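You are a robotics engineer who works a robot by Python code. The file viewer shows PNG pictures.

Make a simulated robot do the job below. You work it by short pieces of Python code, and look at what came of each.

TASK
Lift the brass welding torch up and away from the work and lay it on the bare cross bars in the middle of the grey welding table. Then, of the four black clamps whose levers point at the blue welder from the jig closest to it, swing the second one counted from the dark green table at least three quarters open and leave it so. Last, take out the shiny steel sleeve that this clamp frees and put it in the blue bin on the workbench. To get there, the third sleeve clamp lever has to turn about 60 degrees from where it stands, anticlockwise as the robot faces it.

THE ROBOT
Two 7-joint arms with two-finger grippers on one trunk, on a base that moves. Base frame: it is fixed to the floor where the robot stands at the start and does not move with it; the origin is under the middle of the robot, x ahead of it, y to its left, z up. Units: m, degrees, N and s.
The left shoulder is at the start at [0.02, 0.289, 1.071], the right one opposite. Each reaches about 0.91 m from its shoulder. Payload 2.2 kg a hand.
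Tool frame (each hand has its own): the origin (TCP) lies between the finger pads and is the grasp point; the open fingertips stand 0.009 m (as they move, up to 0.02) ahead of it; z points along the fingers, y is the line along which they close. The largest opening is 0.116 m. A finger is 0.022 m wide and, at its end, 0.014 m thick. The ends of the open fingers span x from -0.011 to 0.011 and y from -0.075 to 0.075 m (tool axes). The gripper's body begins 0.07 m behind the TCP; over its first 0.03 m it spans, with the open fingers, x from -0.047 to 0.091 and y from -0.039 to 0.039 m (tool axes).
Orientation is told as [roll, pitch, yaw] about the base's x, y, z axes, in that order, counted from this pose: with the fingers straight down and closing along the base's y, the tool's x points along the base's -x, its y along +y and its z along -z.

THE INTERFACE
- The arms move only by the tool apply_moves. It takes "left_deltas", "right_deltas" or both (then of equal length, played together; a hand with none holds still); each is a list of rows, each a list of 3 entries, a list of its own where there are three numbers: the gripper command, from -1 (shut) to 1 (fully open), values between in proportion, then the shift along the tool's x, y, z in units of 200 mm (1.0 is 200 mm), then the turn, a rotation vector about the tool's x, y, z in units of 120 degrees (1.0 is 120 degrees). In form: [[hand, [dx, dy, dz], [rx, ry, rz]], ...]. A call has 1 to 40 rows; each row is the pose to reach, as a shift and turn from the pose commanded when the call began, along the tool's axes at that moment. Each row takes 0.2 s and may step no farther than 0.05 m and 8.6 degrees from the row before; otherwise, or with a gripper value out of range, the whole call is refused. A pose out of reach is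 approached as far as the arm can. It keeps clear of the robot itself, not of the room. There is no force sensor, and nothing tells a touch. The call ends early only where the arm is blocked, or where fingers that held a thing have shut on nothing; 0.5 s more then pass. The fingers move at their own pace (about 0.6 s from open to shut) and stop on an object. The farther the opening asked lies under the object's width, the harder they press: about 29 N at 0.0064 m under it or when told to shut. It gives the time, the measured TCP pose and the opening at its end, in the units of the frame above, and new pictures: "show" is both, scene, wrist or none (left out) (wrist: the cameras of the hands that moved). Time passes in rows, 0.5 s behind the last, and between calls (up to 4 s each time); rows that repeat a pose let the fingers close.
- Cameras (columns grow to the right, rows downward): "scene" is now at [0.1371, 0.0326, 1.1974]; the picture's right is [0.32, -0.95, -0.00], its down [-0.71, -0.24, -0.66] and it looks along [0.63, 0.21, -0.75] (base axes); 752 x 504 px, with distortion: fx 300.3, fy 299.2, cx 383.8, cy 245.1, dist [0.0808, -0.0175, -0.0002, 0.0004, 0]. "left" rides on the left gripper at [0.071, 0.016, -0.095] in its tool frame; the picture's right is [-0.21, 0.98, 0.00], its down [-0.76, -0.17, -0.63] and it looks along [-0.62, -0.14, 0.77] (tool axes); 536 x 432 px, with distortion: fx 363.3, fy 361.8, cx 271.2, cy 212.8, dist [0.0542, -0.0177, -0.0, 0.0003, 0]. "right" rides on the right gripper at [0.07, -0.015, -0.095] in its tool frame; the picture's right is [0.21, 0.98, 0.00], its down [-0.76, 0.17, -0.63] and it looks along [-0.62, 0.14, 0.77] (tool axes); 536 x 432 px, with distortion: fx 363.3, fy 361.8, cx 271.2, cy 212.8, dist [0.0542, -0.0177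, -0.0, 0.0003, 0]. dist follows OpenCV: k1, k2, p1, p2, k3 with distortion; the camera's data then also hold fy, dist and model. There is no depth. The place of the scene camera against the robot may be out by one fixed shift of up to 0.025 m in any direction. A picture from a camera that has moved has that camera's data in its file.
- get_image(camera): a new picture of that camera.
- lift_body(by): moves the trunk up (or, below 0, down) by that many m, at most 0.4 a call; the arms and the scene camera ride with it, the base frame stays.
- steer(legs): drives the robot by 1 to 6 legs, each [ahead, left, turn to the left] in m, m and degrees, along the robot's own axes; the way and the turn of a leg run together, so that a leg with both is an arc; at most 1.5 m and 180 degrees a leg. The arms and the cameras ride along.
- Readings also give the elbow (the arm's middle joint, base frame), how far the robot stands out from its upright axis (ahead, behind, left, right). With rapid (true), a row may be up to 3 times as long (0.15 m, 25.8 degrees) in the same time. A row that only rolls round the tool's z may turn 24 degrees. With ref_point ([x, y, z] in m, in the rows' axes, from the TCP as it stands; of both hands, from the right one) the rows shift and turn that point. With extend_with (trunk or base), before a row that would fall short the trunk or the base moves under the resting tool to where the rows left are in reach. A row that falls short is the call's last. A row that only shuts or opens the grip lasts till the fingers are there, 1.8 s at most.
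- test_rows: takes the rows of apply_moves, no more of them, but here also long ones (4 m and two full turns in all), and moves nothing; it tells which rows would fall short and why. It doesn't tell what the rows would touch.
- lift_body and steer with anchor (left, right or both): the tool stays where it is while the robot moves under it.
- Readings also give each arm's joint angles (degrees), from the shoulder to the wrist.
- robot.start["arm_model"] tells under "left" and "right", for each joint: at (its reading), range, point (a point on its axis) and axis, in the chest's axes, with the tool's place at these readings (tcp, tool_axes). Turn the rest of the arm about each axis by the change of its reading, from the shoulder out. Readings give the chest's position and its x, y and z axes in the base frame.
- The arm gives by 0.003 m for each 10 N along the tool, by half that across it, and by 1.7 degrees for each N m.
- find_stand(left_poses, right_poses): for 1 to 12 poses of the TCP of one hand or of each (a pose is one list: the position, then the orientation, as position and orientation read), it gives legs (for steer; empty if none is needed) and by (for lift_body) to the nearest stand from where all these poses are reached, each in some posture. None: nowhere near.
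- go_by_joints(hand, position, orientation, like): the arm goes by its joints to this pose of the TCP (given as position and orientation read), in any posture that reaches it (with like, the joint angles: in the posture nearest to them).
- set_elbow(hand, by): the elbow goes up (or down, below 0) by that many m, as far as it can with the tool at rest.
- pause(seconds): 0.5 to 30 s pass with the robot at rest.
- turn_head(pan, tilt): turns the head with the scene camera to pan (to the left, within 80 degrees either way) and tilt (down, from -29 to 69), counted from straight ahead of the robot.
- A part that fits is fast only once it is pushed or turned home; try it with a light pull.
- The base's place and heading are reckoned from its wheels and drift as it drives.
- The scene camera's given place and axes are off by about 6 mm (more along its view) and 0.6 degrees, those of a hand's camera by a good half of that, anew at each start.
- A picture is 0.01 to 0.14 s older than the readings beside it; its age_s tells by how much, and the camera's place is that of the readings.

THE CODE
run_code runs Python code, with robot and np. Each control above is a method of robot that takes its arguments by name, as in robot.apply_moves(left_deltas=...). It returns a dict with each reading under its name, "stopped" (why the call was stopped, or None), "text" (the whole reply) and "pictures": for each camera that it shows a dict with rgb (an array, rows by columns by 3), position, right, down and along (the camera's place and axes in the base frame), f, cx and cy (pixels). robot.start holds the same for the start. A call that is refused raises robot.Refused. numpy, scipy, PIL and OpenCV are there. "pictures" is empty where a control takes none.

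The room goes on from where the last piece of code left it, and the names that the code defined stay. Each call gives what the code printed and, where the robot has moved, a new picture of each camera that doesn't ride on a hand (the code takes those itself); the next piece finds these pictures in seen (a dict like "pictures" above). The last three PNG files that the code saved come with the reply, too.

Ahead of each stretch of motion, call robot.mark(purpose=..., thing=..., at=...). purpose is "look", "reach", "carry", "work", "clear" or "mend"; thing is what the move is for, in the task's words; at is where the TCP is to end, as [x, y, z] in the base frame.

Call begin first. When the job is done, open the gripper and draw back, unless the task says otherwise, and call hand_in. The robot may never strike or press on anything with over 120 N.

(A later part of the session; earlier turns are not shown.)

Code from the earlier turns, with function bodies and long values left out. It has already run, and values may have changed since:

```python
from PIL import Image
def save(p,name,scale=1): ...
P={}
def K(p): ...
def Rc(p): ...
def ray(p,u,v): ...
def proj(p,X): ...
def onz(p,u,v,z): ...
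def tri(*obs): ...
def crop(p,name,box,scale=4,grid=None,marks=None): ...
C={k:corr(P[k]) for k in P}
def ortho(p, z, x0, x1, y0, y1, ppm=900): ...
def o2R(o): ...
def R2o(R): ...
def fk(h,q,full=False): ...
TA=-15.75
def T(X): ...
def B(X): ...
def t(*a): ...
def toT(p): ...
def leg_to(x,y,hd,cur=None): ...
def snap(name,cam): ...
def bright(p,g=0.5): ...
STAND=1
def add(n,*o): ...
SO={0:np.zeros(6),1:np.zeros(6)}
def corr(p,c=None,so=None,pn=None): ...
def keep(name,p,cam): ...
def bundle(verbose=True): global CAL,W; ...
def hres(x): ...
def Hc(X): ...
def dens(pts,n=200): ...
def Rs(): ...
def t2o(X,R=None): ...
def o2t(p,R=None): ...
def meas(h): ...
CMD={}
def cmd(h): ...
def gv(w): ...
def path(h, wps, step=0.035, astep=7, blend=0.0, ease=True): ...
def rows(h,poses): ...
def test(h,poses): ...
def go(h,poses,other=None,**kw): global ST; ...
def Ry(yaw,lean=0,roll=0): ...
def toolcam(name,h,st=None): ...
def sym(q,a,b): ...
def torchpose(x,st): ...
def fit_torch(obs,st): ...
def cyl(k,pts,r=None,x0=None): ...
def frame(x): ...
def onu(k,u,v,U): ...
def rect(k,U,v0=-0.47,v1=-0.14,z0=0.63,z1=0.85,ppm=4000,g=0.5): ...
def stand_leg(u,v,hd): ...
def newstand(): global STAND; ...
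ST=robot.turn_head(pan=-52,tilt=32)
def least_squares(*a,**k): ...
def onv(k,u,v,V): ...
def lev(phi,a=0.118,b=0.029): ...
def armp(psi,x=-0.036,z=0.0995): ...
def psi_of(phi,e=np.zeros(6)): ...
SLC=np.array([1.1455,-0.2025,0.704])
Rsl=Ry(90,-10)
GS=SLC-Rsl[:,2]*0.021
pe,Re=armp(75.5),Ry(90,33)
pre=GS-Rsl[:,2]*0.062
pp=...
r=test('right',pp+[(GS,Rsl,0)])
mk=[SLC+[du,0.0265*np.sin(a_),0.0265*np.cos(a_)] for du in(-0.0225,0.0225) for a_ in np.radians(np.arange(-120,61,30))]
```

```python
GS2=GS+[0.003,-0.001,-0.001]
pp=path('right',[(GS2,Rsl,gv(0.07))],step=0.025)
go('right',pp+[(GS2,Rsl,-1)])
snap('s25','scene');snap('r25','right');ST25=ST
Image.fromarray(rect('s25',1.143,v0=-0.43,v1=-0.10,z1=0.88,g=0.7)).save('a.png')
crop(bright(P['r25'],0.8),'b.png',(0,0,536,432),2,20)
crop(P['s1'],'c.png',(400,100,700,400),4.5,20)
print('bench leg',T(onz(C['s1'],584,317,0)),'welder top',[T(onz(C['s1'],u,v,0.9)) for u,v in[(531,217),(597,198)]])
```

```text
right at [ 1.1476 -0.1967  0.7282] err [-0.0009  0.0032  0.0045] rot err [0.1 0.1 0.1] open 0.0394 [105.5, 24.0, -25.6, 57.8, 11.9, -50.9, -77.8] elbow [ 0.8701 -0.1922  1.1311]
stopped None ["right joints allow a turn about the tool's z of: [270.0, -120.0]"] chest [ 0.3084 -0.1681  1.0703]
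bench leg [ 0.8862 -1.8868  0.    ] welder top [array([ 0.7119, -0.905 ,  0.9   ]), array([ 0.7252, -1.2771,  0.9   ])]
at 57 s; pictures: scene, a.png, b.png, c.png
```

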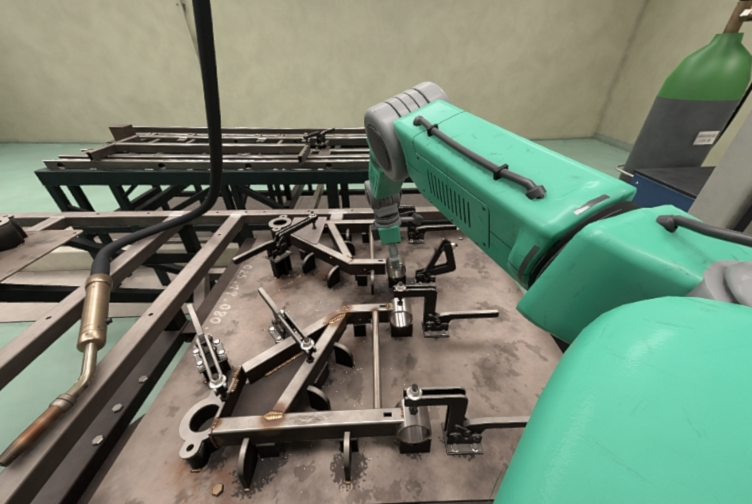

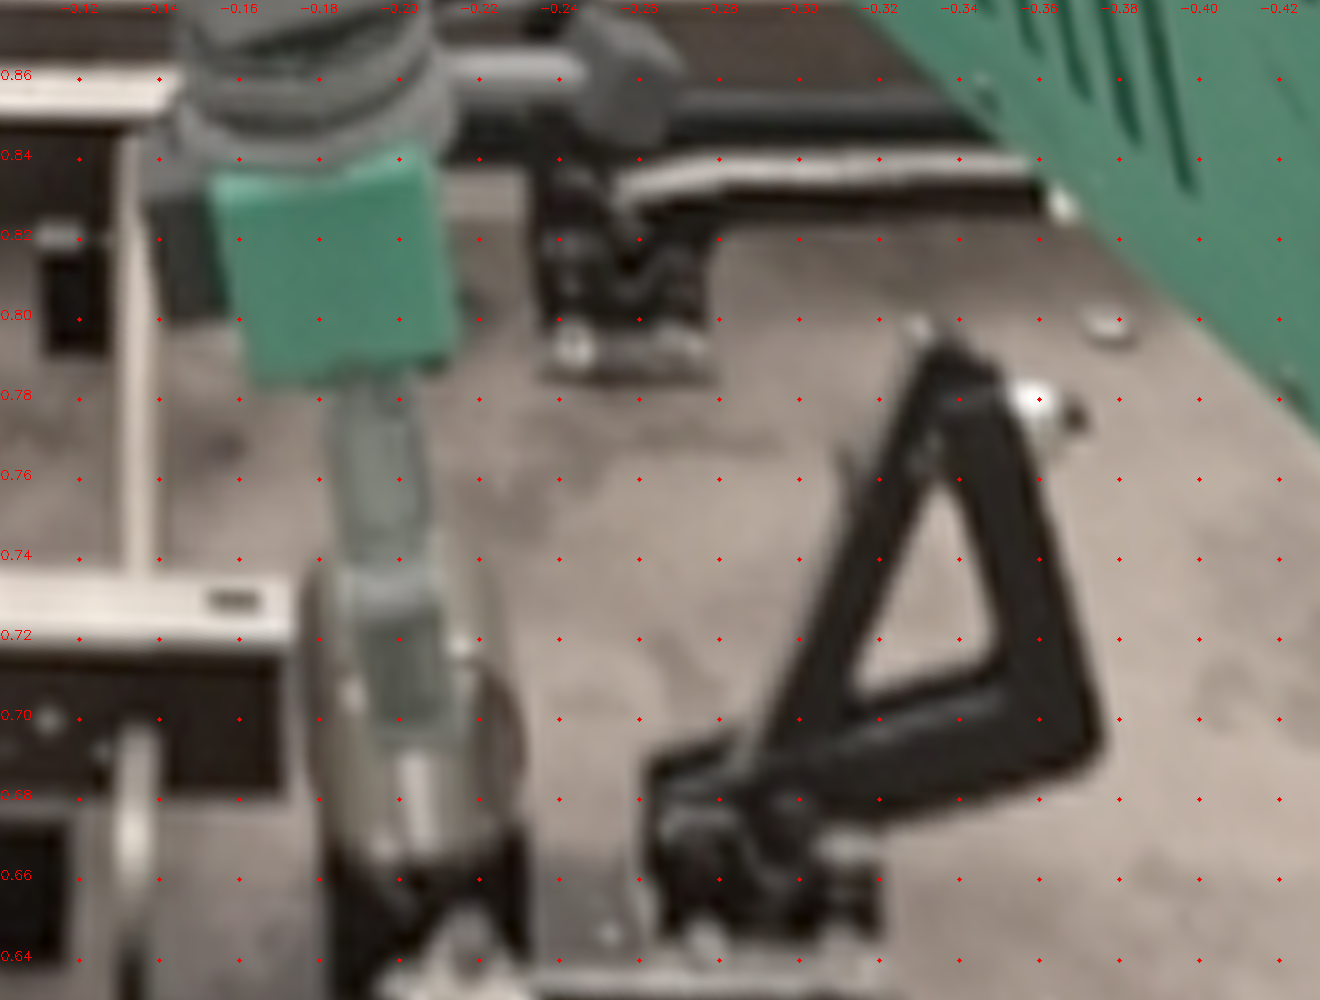

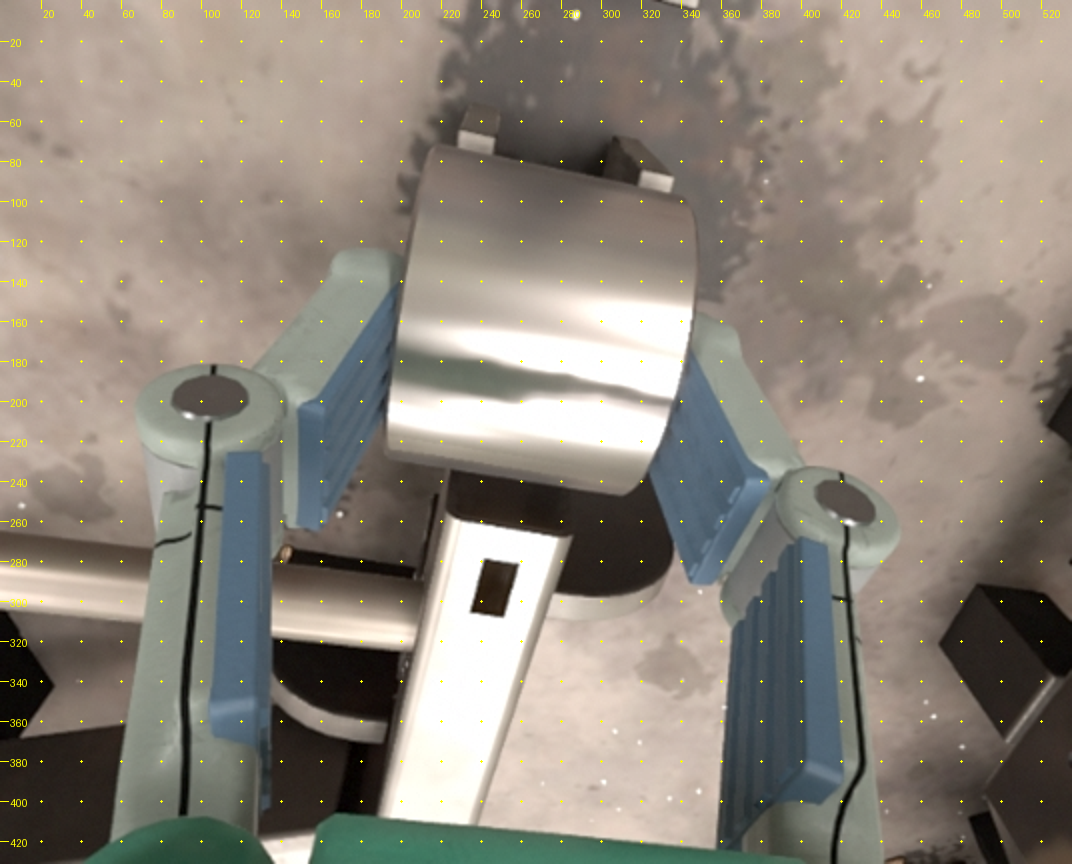

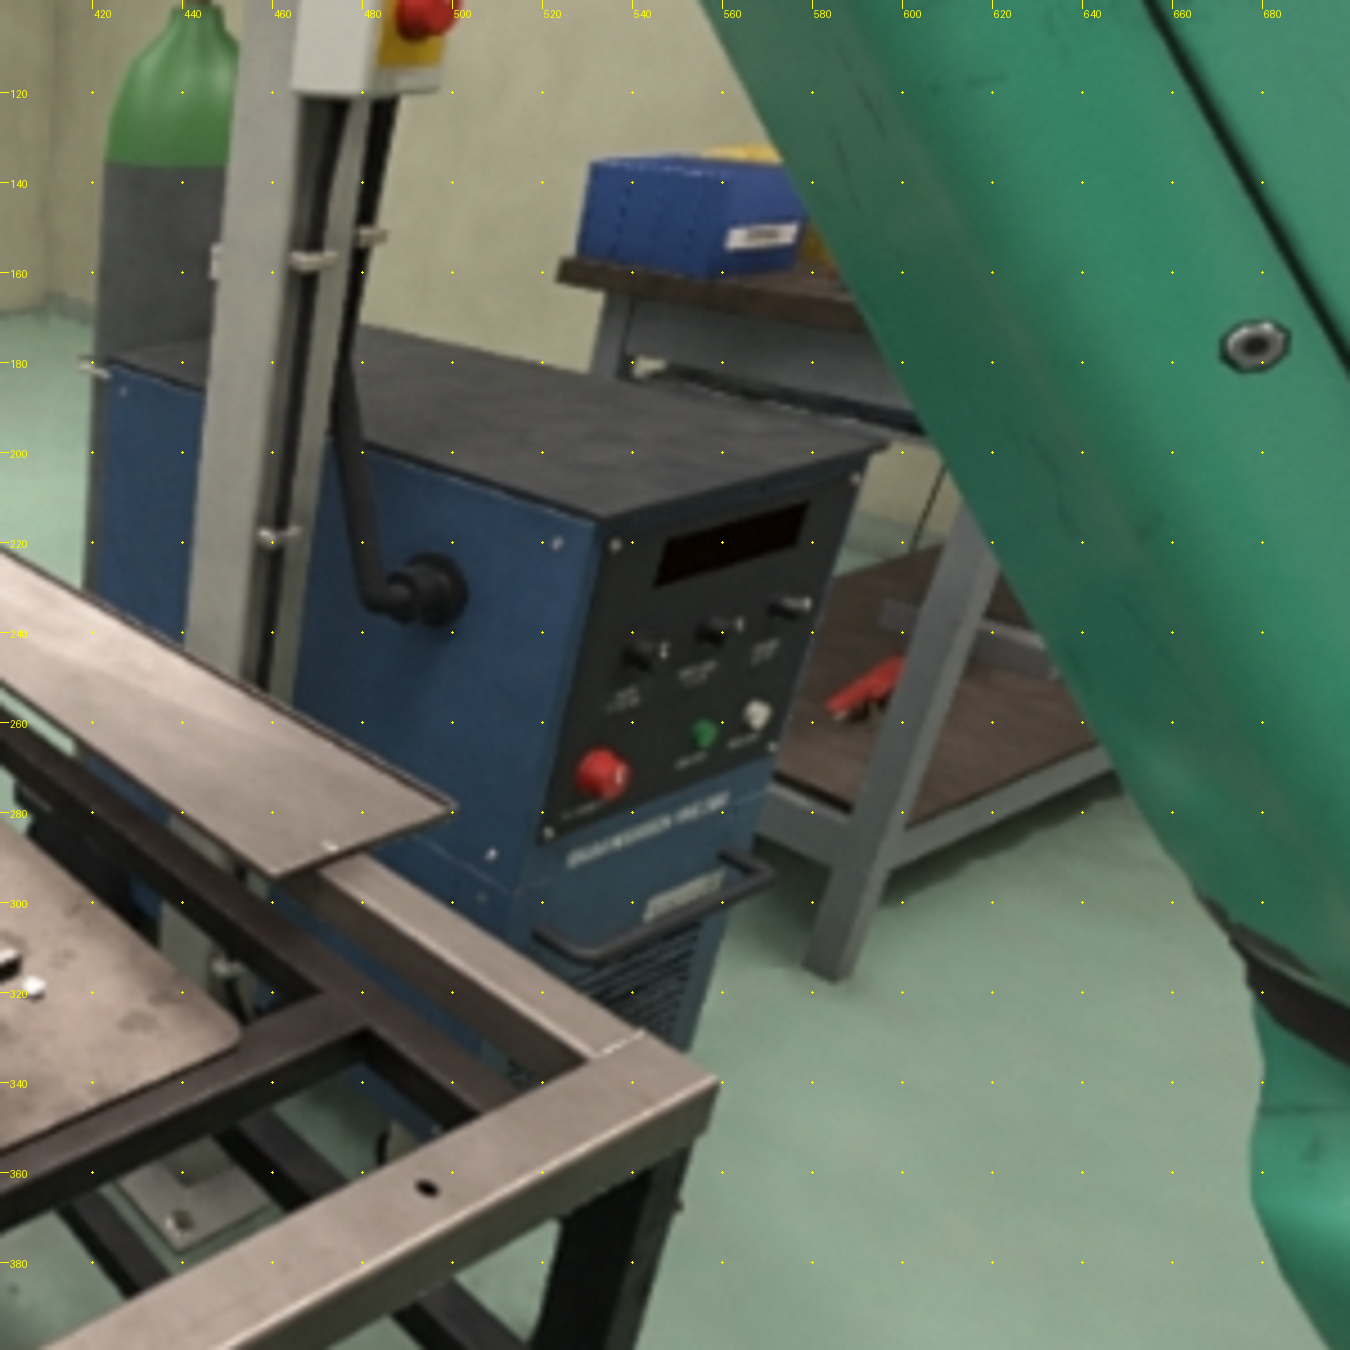

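```python
carry=np.array([0.79,0.0,0.95])
robot.mark(purpose="carry",thing="shiny steel sleeve",at=t2o([1.3,-2.0,0.95]).tolist())
first=[(GS2+[0,-0.002,0.006],Rsl,-1),(GS2+[0,-0.004,0.02],Rsl,-1),(GS2+[0,-0.005,0.042],Rsl,-1)]
save_=CMD['right'];CMD['right']=t2o(*first[-1][:2])
pp=path('right',[([1.135,-0.2,0.90],Ry(88,-8),-1),(carry,Ry(55,0),-1)],step=0.038,blend=2,ease=False);CMD['right']=save_
a_,b_=pp[-2],pp[-1];pp=first+pp[:-1]+[(0.3*a_[0]+0.7*b_[0],b_[1],-1),b_]
r=test('right',pp)
if 'every row' in r['text']: go('right',pp)
snap('s26','scene');snap('r26','right');print(ST['stands out'])
Image.fromarray(rect('s26',1.143,v0=-0.43,v1=-0.10,z1=0.88,g=0.7,ppm=3000)).save('a.png')
crop(bright(P['r26'],0.8),'b.png',(0,0,536,432),2,20)
```

```text
19 rows: every row is in reach
right at [0.7885 0.002  0.9513] err [-0.0015  0.002   0.0013] rot err [ 0.2 -0.1  0.1] open 0.0394 [156.7, -12.4, -4.1, 115.3, 18.9, -43.0, -17.7] elbow [ 0.5891 -0.1598  1.3861]
stopped None ["right joints allow a turn about the tool's z of: [30.0, -220.0]"] chest [ 0.3054 -0.1664  1.07  ]
[0.495, 0.311, 0.4, 0.356]
at 62 s; pictures: scene, a.png, b.png
```

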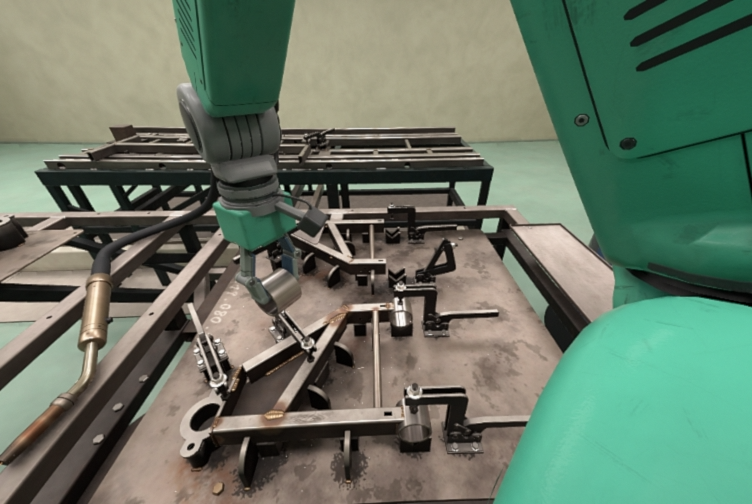

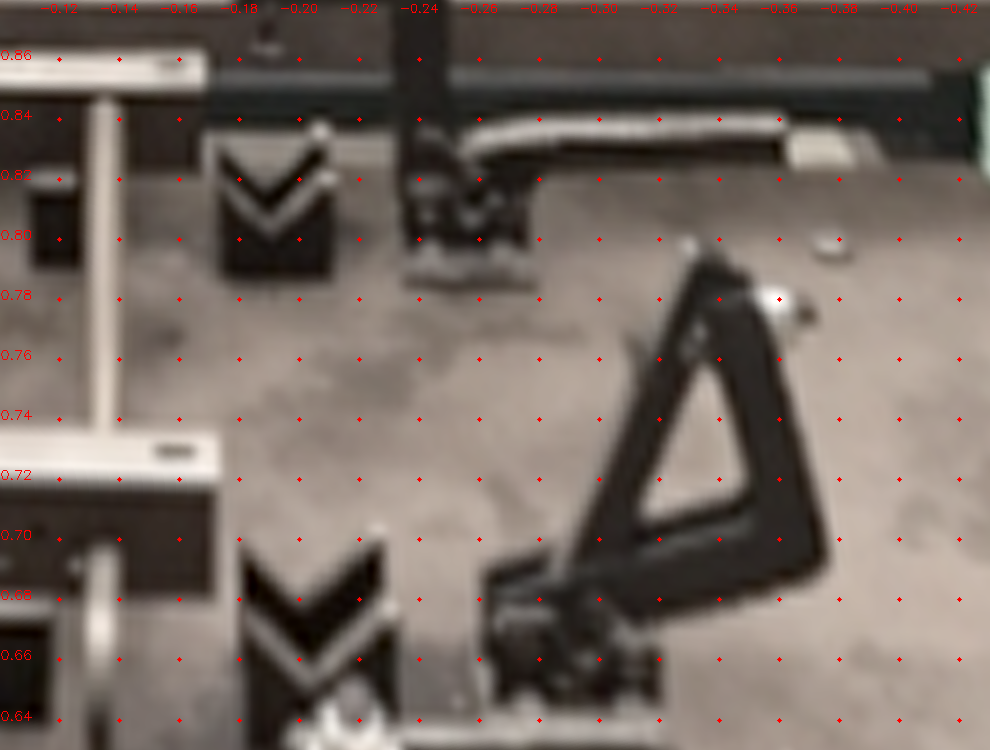

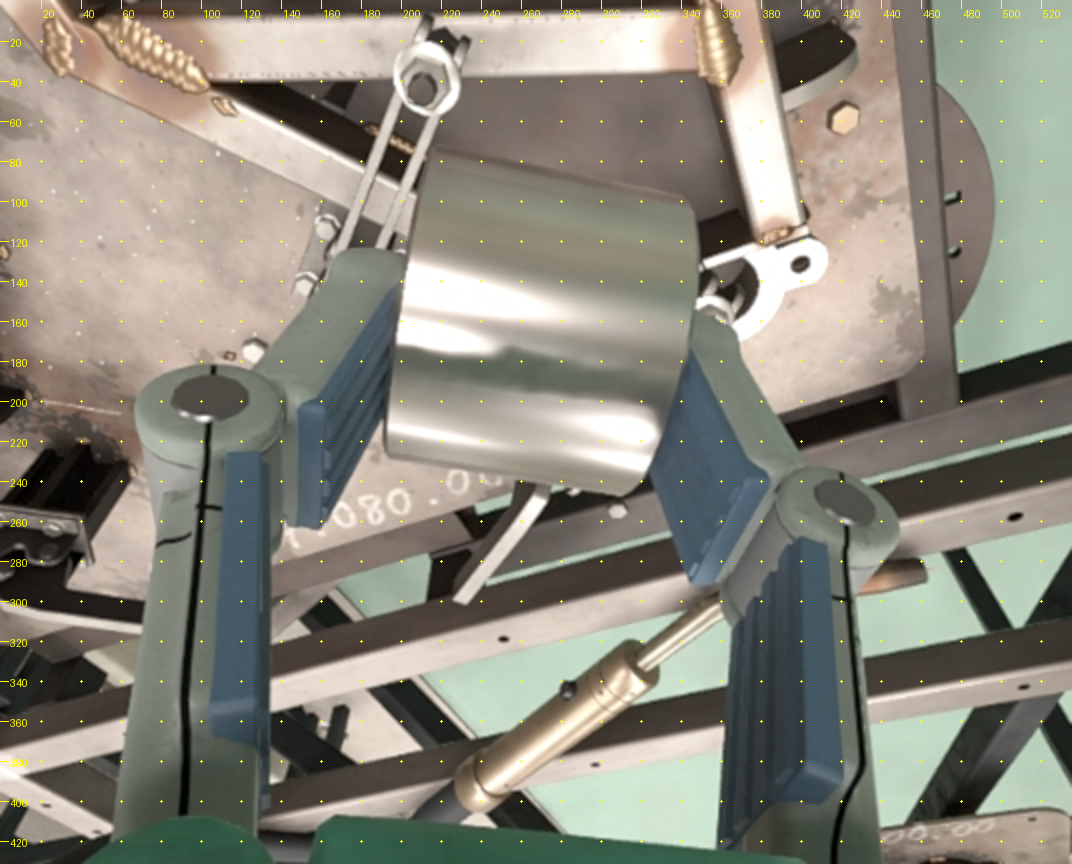

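```python
def cur_T():
    x,y,h=ST['robot x, y, heading'];p=o2t([x,y,0]);return np.array([p[0],p[1],h-TA+np.degrees(SO[STAND][5])])
def sim(c,leg,n=40):
    out=[];c=np.array(c,float)
    for i in range(n):
        h=np.radians(c[2]+leg[2]/n/2);c=c+[(leg[0]*np.cos(h)-leg[1]*np.sin(h))/n,(leg[0]*np.sin(h)+leg[1]*np.cos(h))/n,leg[2]/n];out.append(c)
    return np.array(out)
def clear(tr,pt,box=(0.31,0.31,0.25,0.25)):
    o=[]
    for c in tr:
        h=np.radians(c[2]);d=np.array(pt)-c[:2];x=d[0]*np.cos(h)+d[1]*np.sin(h);y=-d[0]*np.sin(h)+d[1]*np.cos(h)
        o.append(np.hypot(max(x-box[0],-x-box[1],0),max(y-box[2],-y-box[3],0)))
    return round(min(o),3)
leg=stand_leg(-0.03,-0.22,-80);tr=sim(cur_T(),leg);print(leg,tr[::8],tr[-1])
c1,c2=clear(tr,(0.41,-0.62)),clear(tr,(0.725,0.215))-0.09;print(c1,c2,tr[:,0].max())
if c1>0.05 and c2>0.05:
    ST=robot.steer(legs=[leg]);newstand();print(ST['stopped'],cur_T(),ST['right_opening'])
    ST=robot.turn_head(pan=3,tilt=25)
    snap('s27','scene');crop(P['s27'],'a.png',(0,0,752,504),2,20)
```

```text
[-0.38760272104868787, -0.17045482956999827, -130.20411660215183] [[  0.3008  -0.1781  46.949 ]
 [  0.2559  -0.2491  20.9082]
 [  0.1844  -0.2931  -5.1326]
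 [  0.1008  -0.3013 -31.1735]
 [  0.0221  -0.2719 -57.2143]] [ -0.03  -0.22 -80.  ]
0.015 0.17700000000000002 0.30078871571543964
at 62 s; pictures: none, as the robot has not moved
```

```python
def legs_T(pts):
    c=cur_T();L=[];TR=[]
    for g in pts:
        l=leg_to(*g,cur=c);L.append(l);TR.append(sim(c,l));c=np.array(g,float)
    return L,np.vstack(TR)
L,tr=legs_T([(0.12,-0.17,20),(-0.03,-0.25,-80)])
c1,c2=clear(tr,(0.41,-0.62)),clear(tr,(0.725,0.215))-0.09;print(L,c1,c2,tr[:,0].max())
if c1>0.045 and c2>0.05:
    ST=robot.steer(legs=L);newstand();print(ST['stopped'],cur_T(),ST['right_opening'])
    ST=robot.turn_head(pan=3,tilt=25)
    snap('s27','scene');crop(P['s27'],'a.png',(0,0,752,504),2,20)
```

```text
[[-0.1534297985335452, 0.10543213101224418, -30.2041166021518], [-0.10241687140933502, -0.1643636043425211, -100.0]] 0.11 0.169 0.2995160395627088
None [ -0.026   -0.2457 -85.3959] 0.0394
at 70 s; pictures: scene, a.png
```

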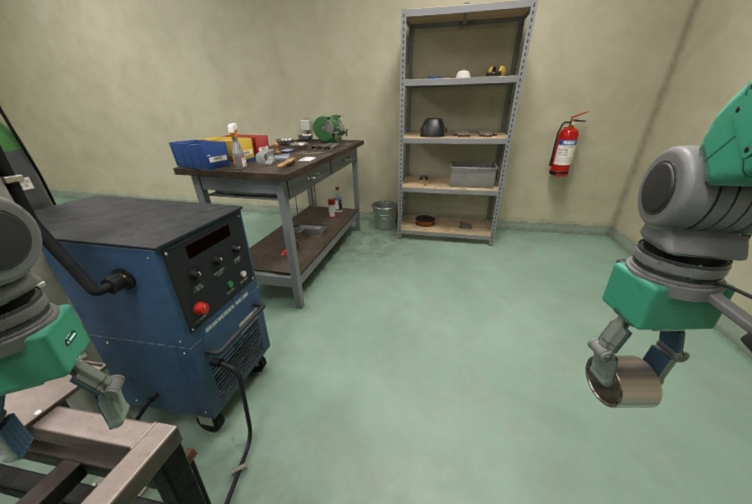

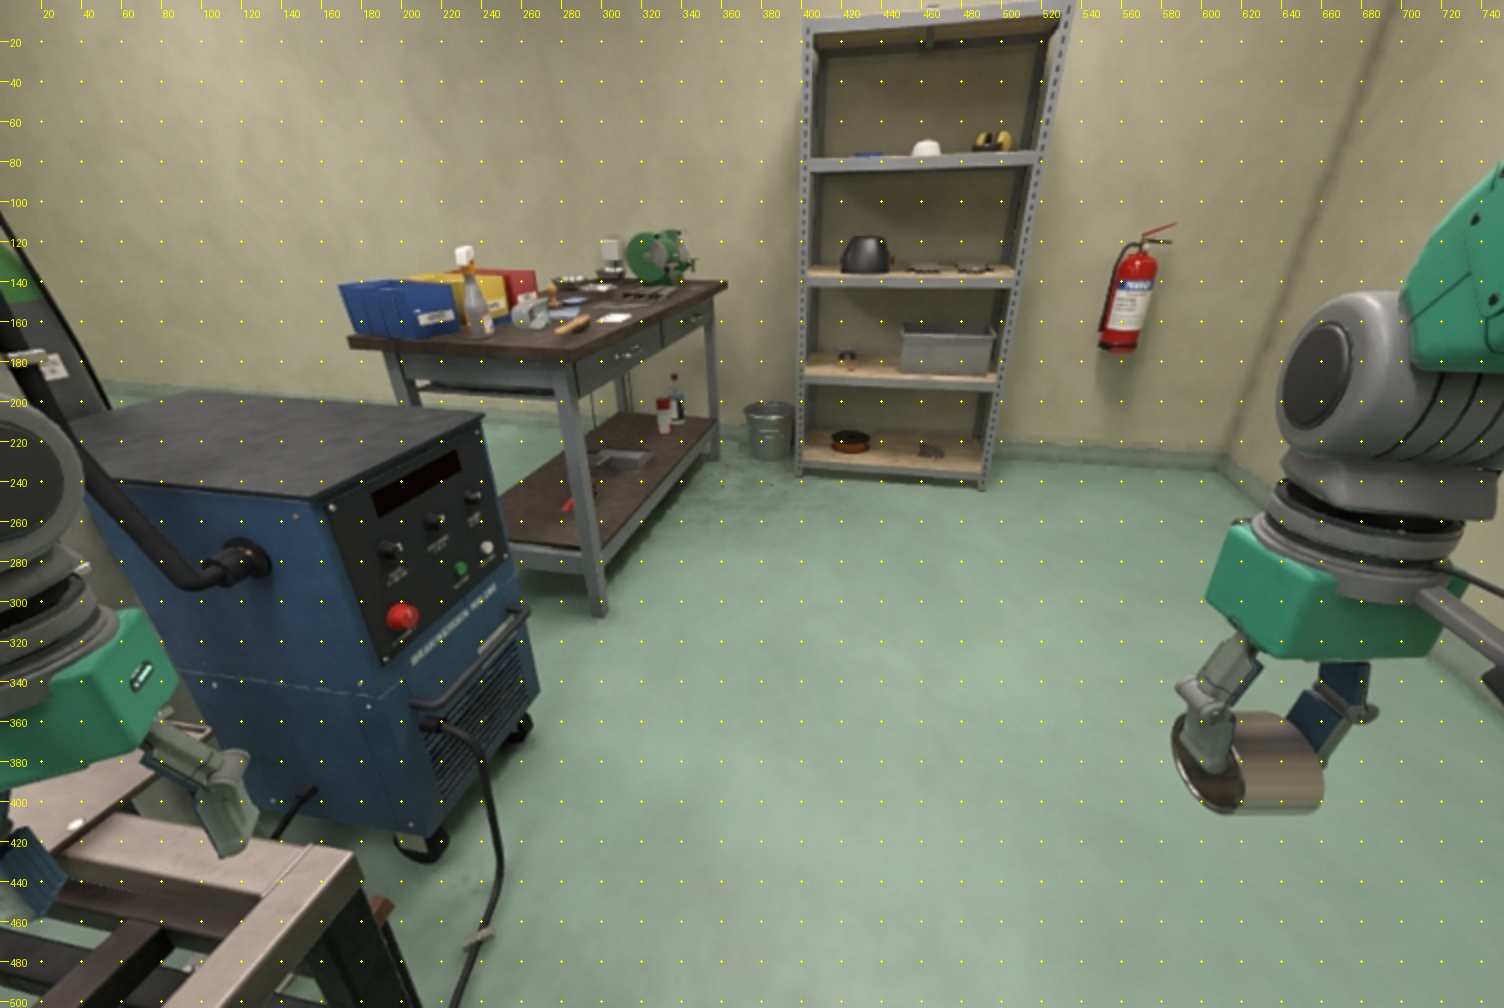

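```python
Image.fromarray(ortho(toT(C['s27']),0.0,-1.5,2.0,-4.2,-0.3,300)).save('a.png')
crop(P['s27'],'b.png',(160,105,380,205),7,20)
s=toT(C['s27'])
print('table corner',onz(s,175,425,0.722),T(onz(C['s1'],558,339,0.722)))
print('legs',onz(s,299,308,0),onz(s,357,230.5,0),T(onz(C['s1'],584,317,0)))
print('cable',onz(s,240,468,0.01),onz(s,227,500,0.01),onz(s,249,430,0.1),'wheel',onz(s,212,430,0),onz(s,258,370,0))
print('welder',t(('s27',155,247.5),('s1',532,215.5)),t(('s27',242,206.5),('s1',597,198)))
print('bin',t(('s27',169,141.5),('s1',531,135.5)),t(('s27',218,158),('s1',568.5,152.3)),t(('s27',173,167),('s1',524,156.5)))
for z in (0.85,0.88,0.9):print(z,onz(s,285,173,z),onz(s,173,167,z),onz(s,363,140,z),onz(s,241,167,z))
```

```text
table corner [ 0.4008 -0.7065  0.722 ] [ 0.4327 -0.6825  0.722 ]
legs [ 0.7754 -1.9389  0.    ] [ 0.6819 -3.2925  0.    ] [ 0.8862 -1.8868  0.    ]
cable [ 0.6109 -1.0061  0.01  ] [ 0.5986 -0.9128  0.01  ] [ 0.6059 -1.0845  0.1   ] wheel [ 0.8105 -1.1296  0.    ] [ 0.7818 -1.4332  0.    ]
welder (array([ 0.9887, -1.3266,  0.7367]), [0.005, 0.005]) (array([ 1.0661, -2.0037,  0.6852]), [0.015, 0.015])
bin (array([ 2.6088, -3.3981,  0.8418]), [0.0039, 0.0039]) (array([ 2.1242, -3.3875,  0.7042]), [0.0096, 0.0096]) (array([ 2.5493, -3.2755,  0.6194]), [0.0104, 0.0104])
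0.85 [ 0.8239 -2.1284  0.85  ] [ 1.5688 -2.1757  0.85  ] [ 0.6925 -3.8387  0.85  ] [ 1.1724 -2.2538  0.85  ]
0.88 [ 0.7595 -1.9951  0.88  ] [ 1.4469 -2.0387  0.88  ] [ 0.6382 -3.5735  0.88  ] [ 1.0811 -2.1108  0.88  ]
0.9 [ 0.7166 -1.9062  0.9   ] [ 1.3656 -1.9474  0.9   ] [ 0.602  -3.3966  0.9   ] [ 1.0202 -2.0154  0.9   ]
at 70 s; pictures: a.png, b.png
```

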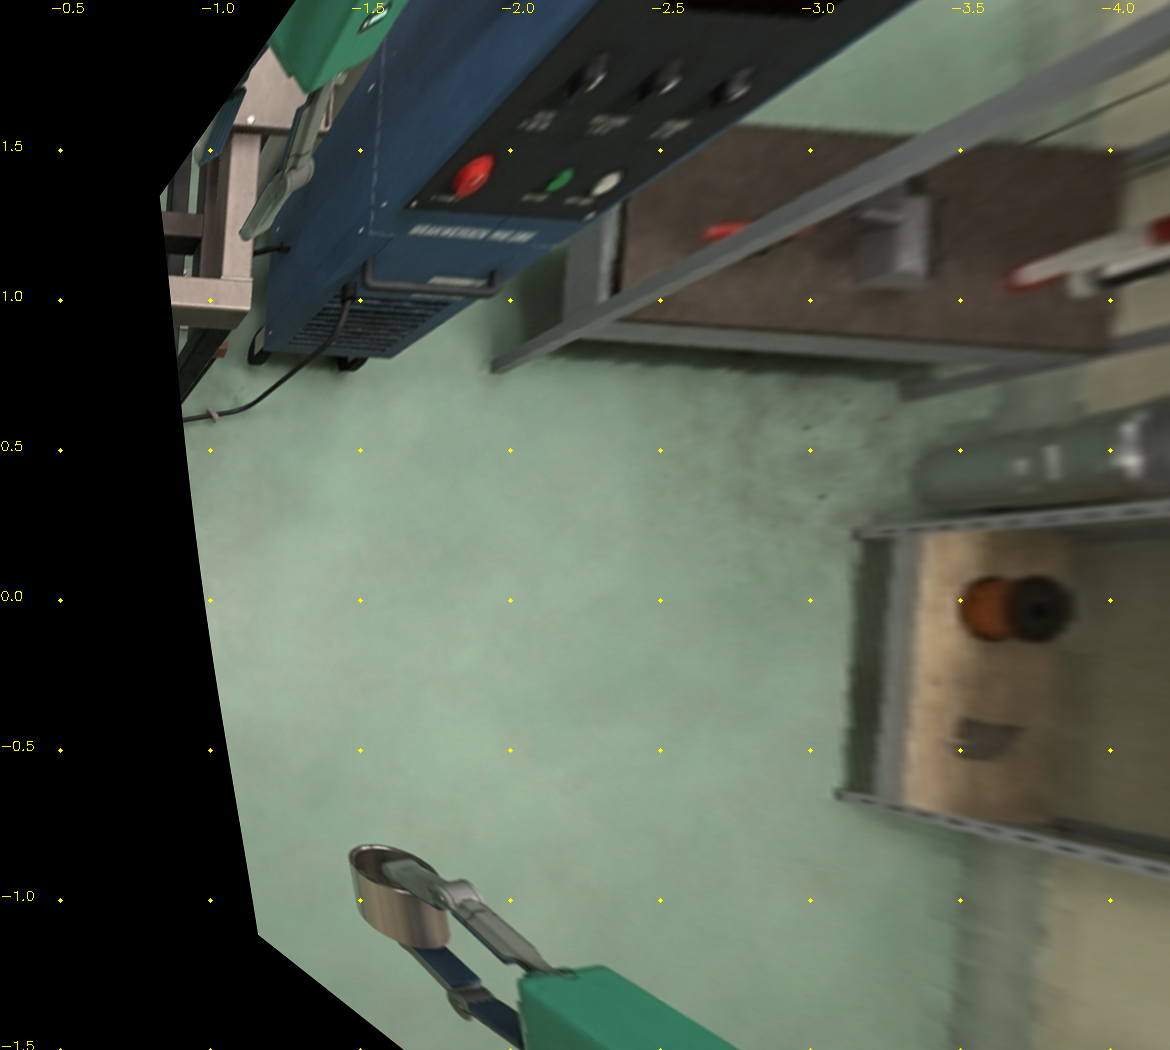

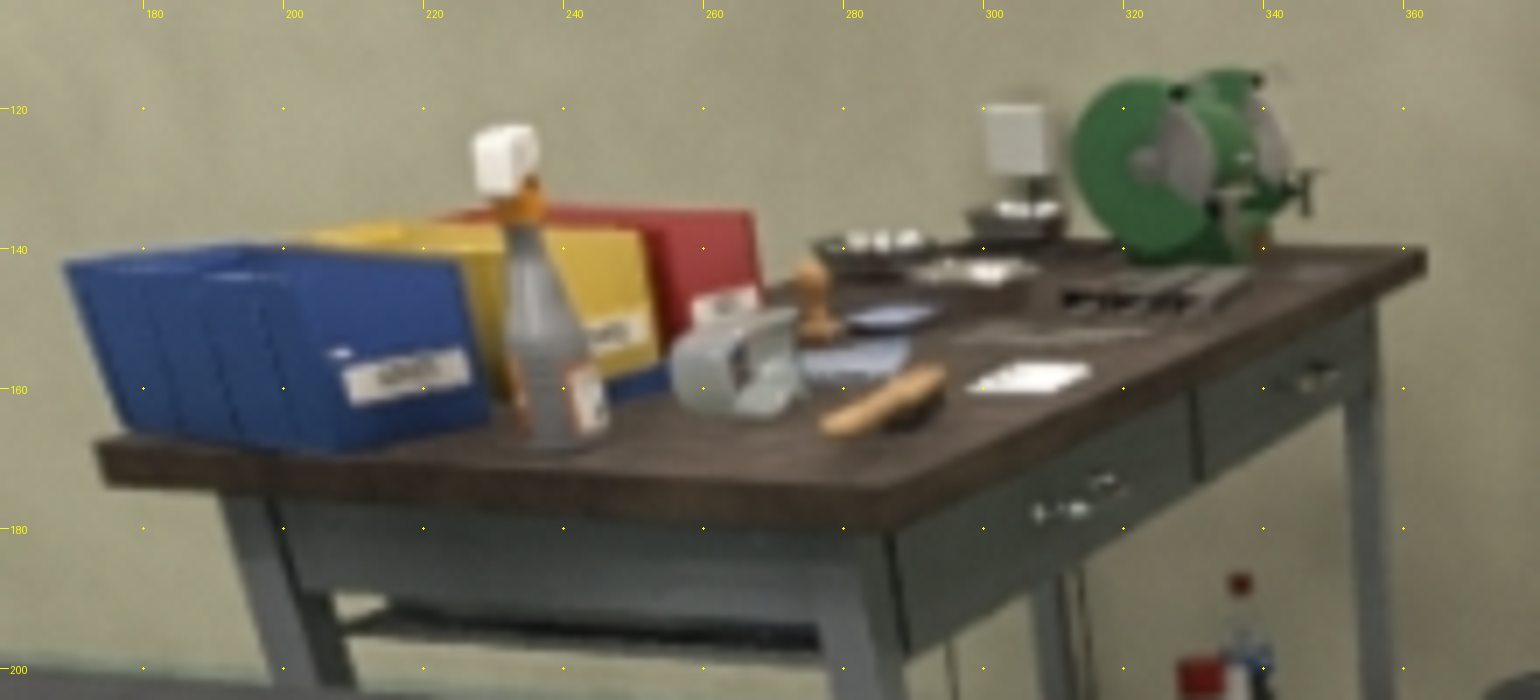

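```python
for uv in [(208,169),(229,165),(177,165)]:print(onz(s,*uv,0.9))
L,tr=legs_T([(-0.02,-1.45,-90),(0.08,-1.93,52)]);print(L,tr[:,0].max(),tr[:,0].min())
robot.mark(purpose="carry",thing="shiny steel sleeve",at=t2o([1.25,-2.03,0.96]).tolist())
ST=robot.steer(legs=L);newstand();print(ST['stopped'],cur_T(),ST['right_opening'])
if not ST['stopped']:
    ST=robot.lift_body(by=0.25);CMD.clear();print(ST['text'])
    ST=robot.turn_head(pan=-52,tilt=30)
snap('s28','scene');crop(P['s28'],'a.png',(0,0,752,504),2,20)
```

```text
[ 1.1564 -1.933   0.9   ]
[ 1.1168 -2.0575  0.9   ]
[ 1.387  -2.0027  0.9   ]
[[1.2039201083187239, -0.0434029181592482, -4.704116602151828], [0.32872726788909945, -0.5521396901218546, 142.0]] 0.08001599737882967 -0.14661113711617
None [ 0.0713 -1.8869 58.8041] 0.0394
time: 85.6
left_position: [-0.4047, -1.3357, 1.1763]
left_orientation: [0.1, 0.0, 69.8]
left_opening: 0.0631
left_joint angles: [162.5, 4.8, -8.6, 130.3, -3.9, -31.6, 19.8]
left_elbow: [-0.5339, -1.4964, 1.6568]
right_position: [0.0744, -1.7224, 1.2005]
right_orientation: [-0.4, -0.1, 48.7]
right_opening: 0.0394
right_joint angles: [156.6, -12.4, -4.1, 115.3, 18.8, -42.9, -17.6]
right_elbow: [-0.1398, -1.8645, 1.6326]
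trunk travel left (down, up): [-0.464, 0.026]
robot x, y, heading: [-0.4255, -1.841, 43.9]
stands out: [0.496, 0.291, 0.4, 0.356]
chest position: [-0.4227, -1.8379, 1.3185]
chest axes: [[0.7219, 0.692, -0.0033], [-0.692, 0.7219, -0.0007], [0.0019, 0.0028, 1.0]]
head pan, tilt: [3.0, 25.0]
at 87 s; pictures: scene, a.png
```

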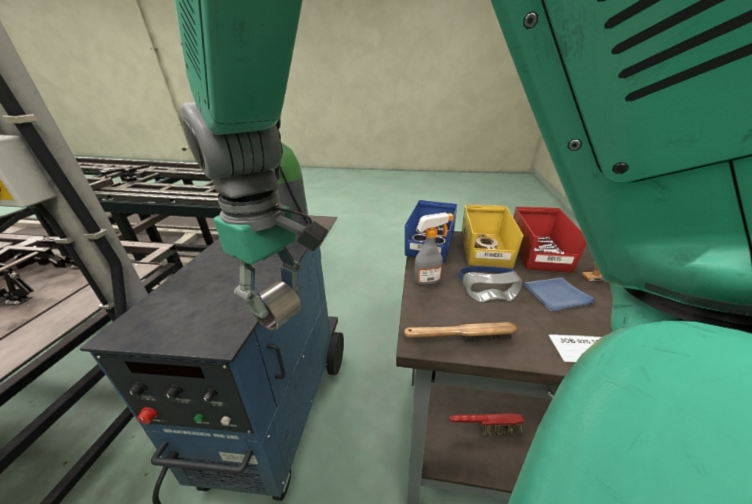

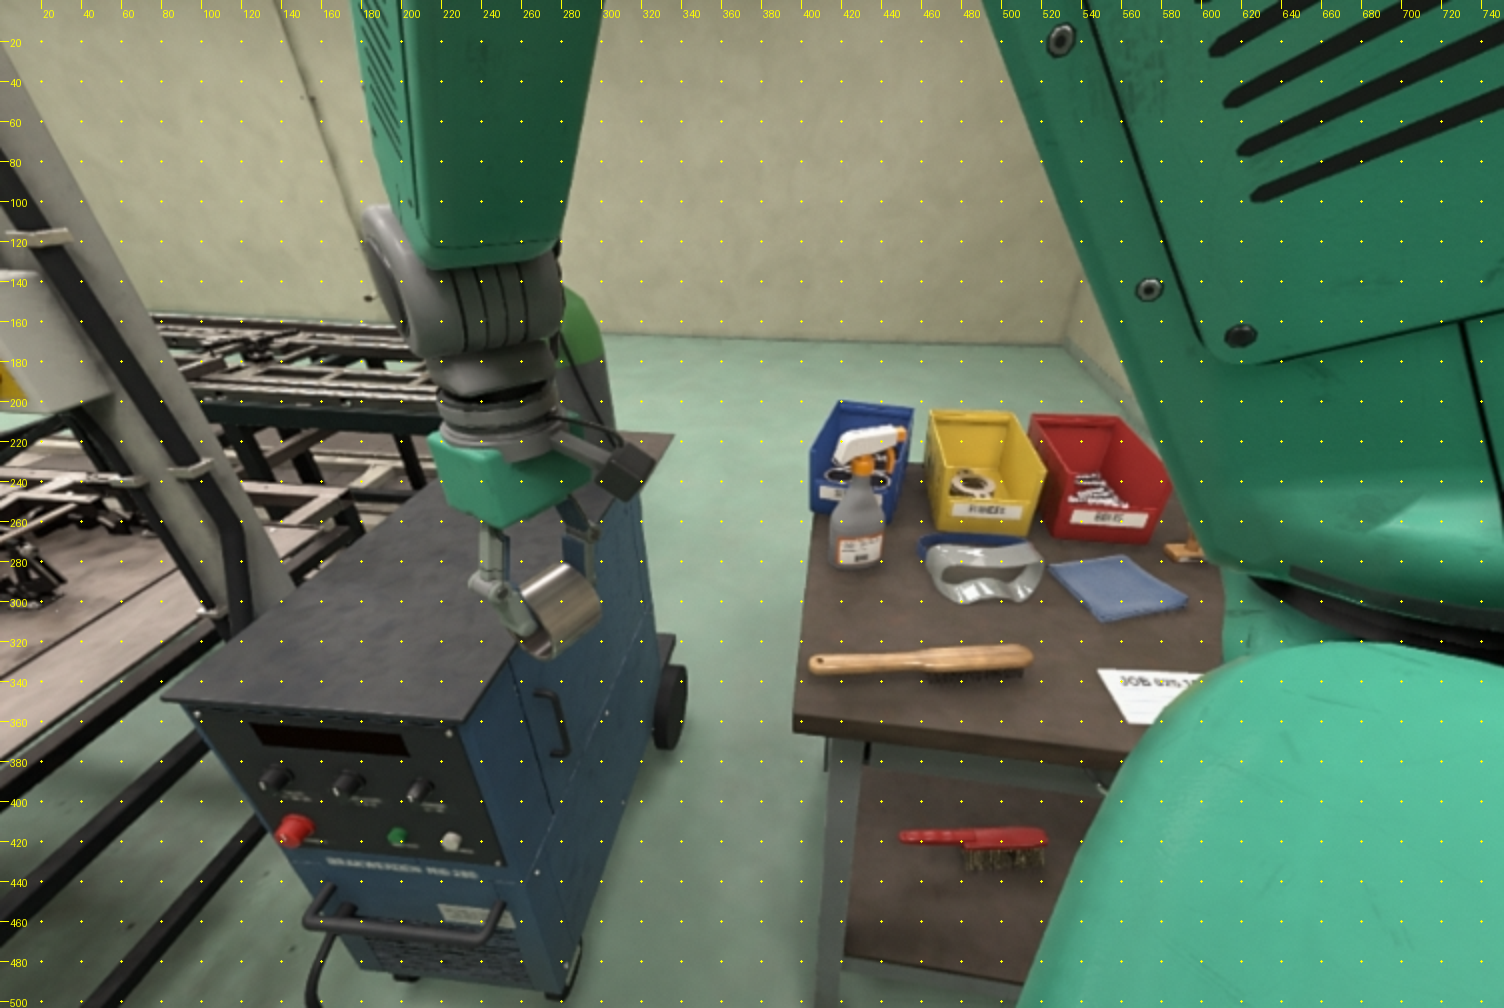

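```python
crop(P['s28'],'a.png',(385,185,485,295),12,10)
s=toT(C['s28']);print(s['position'],cur_T())
for z in (0.86,0.88,0.9):
    print(z,'corner',onz(s,395.5,357,z),'edge',onz(s,560,368.5,z),'side',onz(s,406,256,z),'back',onz(s,458,231,z),'bottle',onz(s,427,284,z),'bin FL',onz(s,405,255.5,z),'FR',onz(s,444.5,261.5,z))
for z in (0.82,0.85,0.88):print(z,'welder',onz(s,80,348.5,z),onz(s,231,361,z),onz(s,337,217,z))
print('wheel',onz(s,278,499,0),onz(s,333,373,0))
```

```text
[ 0.2076 -1.8412  1.4788] [ 0.0712 -1.887  58.8041]
0.86 corner [ 0.7116 -1.81    0.86  ] edge [ 0.7287 -2.1926  0.86  ] side [ 1.1779 -1.8132  0.86  ] back [ 1.4063 -2.0287  0.86  ] bottle [ 1.0126 -1.8908  0.86  ] bin FL [ 1.1811 -1.8092  0.86  ] FR [ 1.1554 -1.9562  0.86  ]
0.88 corner [ 0.6953 -1.811   0.88  ] edge [ 0.7118 -2.1812  0.88  ] side [ 1.1466 -1.8141  0.88  ] back [ 1.3675 -2.0226  0.88  ] bottle [ 0.9866 -1.8892  0.88  ] bin FL [ 1.1496 -1.8103  0.88  ] FR [ 1.1248 -1.9525  0.88  ]
0.9 corner [ 0.679 -1.812  0.9  ] edge [ 0.695  -2.1699  0.9   ] side [ 1.1152 -1.815   0.9   ] back [ 1.3288 -2.0166  0.9   ] bottle [ 0.9606 -1.8876  0.9   ] bin FL [ 1.1182 -1.8113  0.9   ] FR [ 1.0941 -1.9488  0.9   ]
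0.82 welder [ 0.6983 -0.9769  0.82  ] [ 0.6913 -1.3878  0.82  ] [ 1.576  -1.4405  0.82  ]
0.85 welder [ 0.6759 -1.0163  0.85  ] [ 0.6692 -1.4084  0.85  ] [ 1.5137 -1.4588  0.85  ]
0.88 welder [ 0.6536 -1.0556  0.88  ] [ 0.6472 -1.4291  0.88  ] [ 1.4514 -1.477   0.88  ]
wheel [ 0.7122 -1.3617  0.    ] [ 1.2694 -1.4284  0.    ]
at 87 s; pictures: a.png
```

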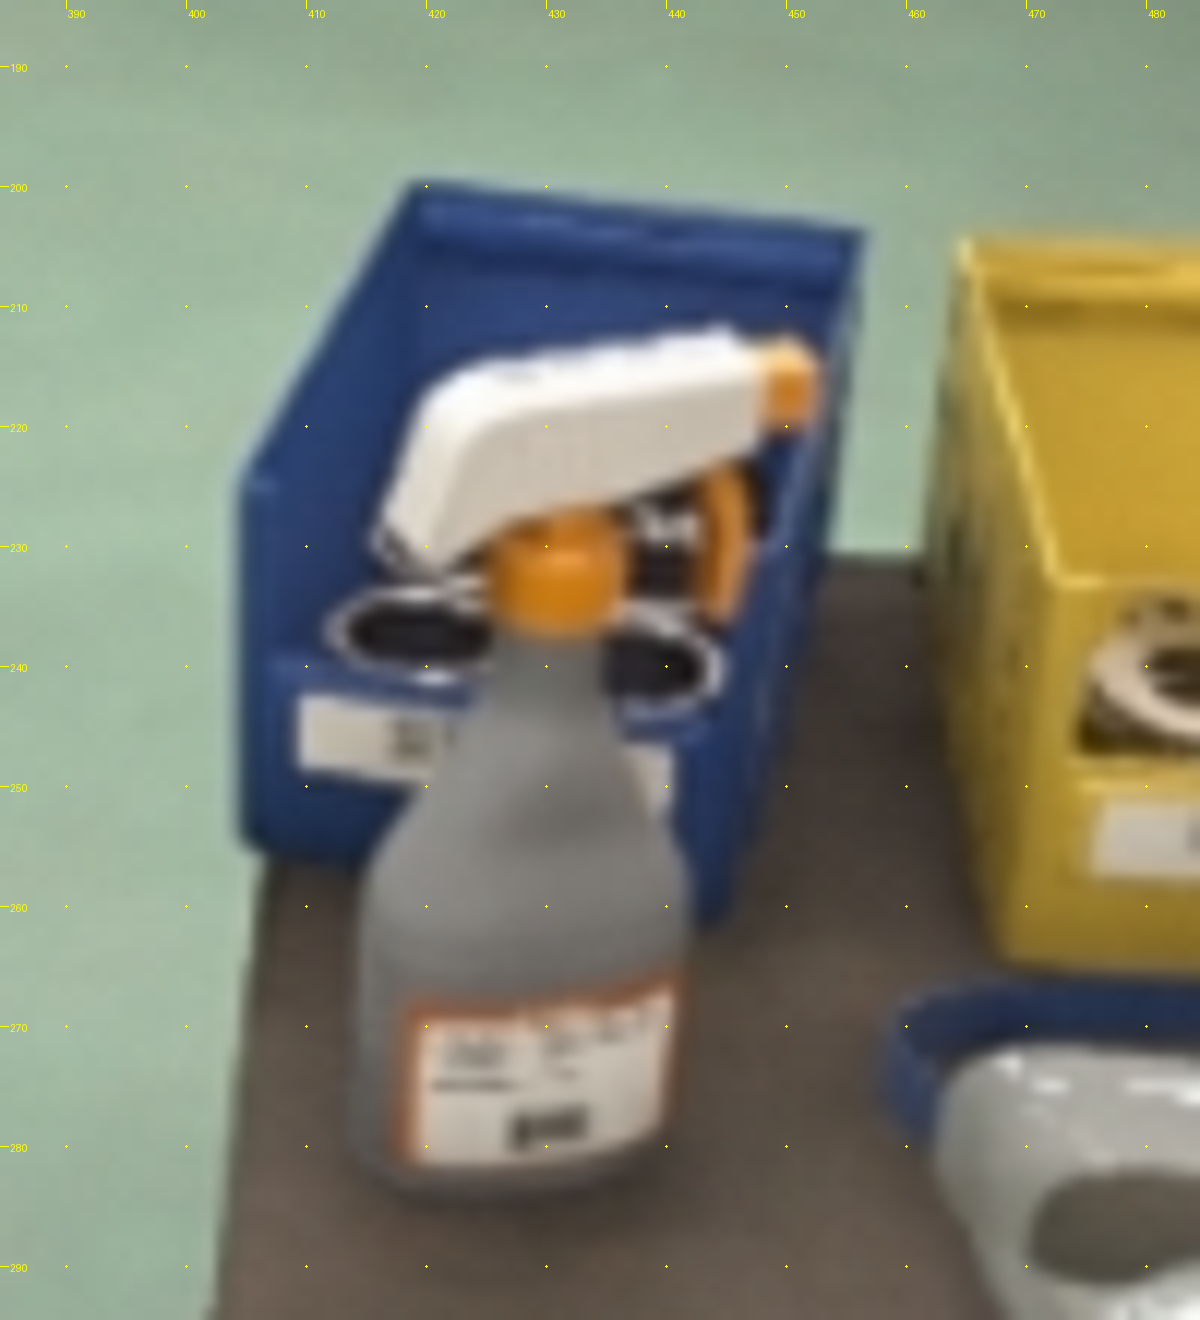

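```python
c=cur_T();L,tr=legs_T([(0.385,-1.78,c[2])]);print(L,clear(tr,(0.71,-1.85)),clear(tr,(0.62,-1.36)))
ST=robot.steer(legs=L);newstand();print(ST['stopped'],cur_T(),ST['right_opening'])
snap('s29','scene');crop(P['s29'],'a.png',(380,220,600,400),7,10)
```

```text
[[0.25404506224418116, -0.21303893521401832, 0.0]] 0.064 0.171
None [ 0.3776 -1.7813 58.2041] 0.0394
at 90 s; pictures: scene, a.png
```

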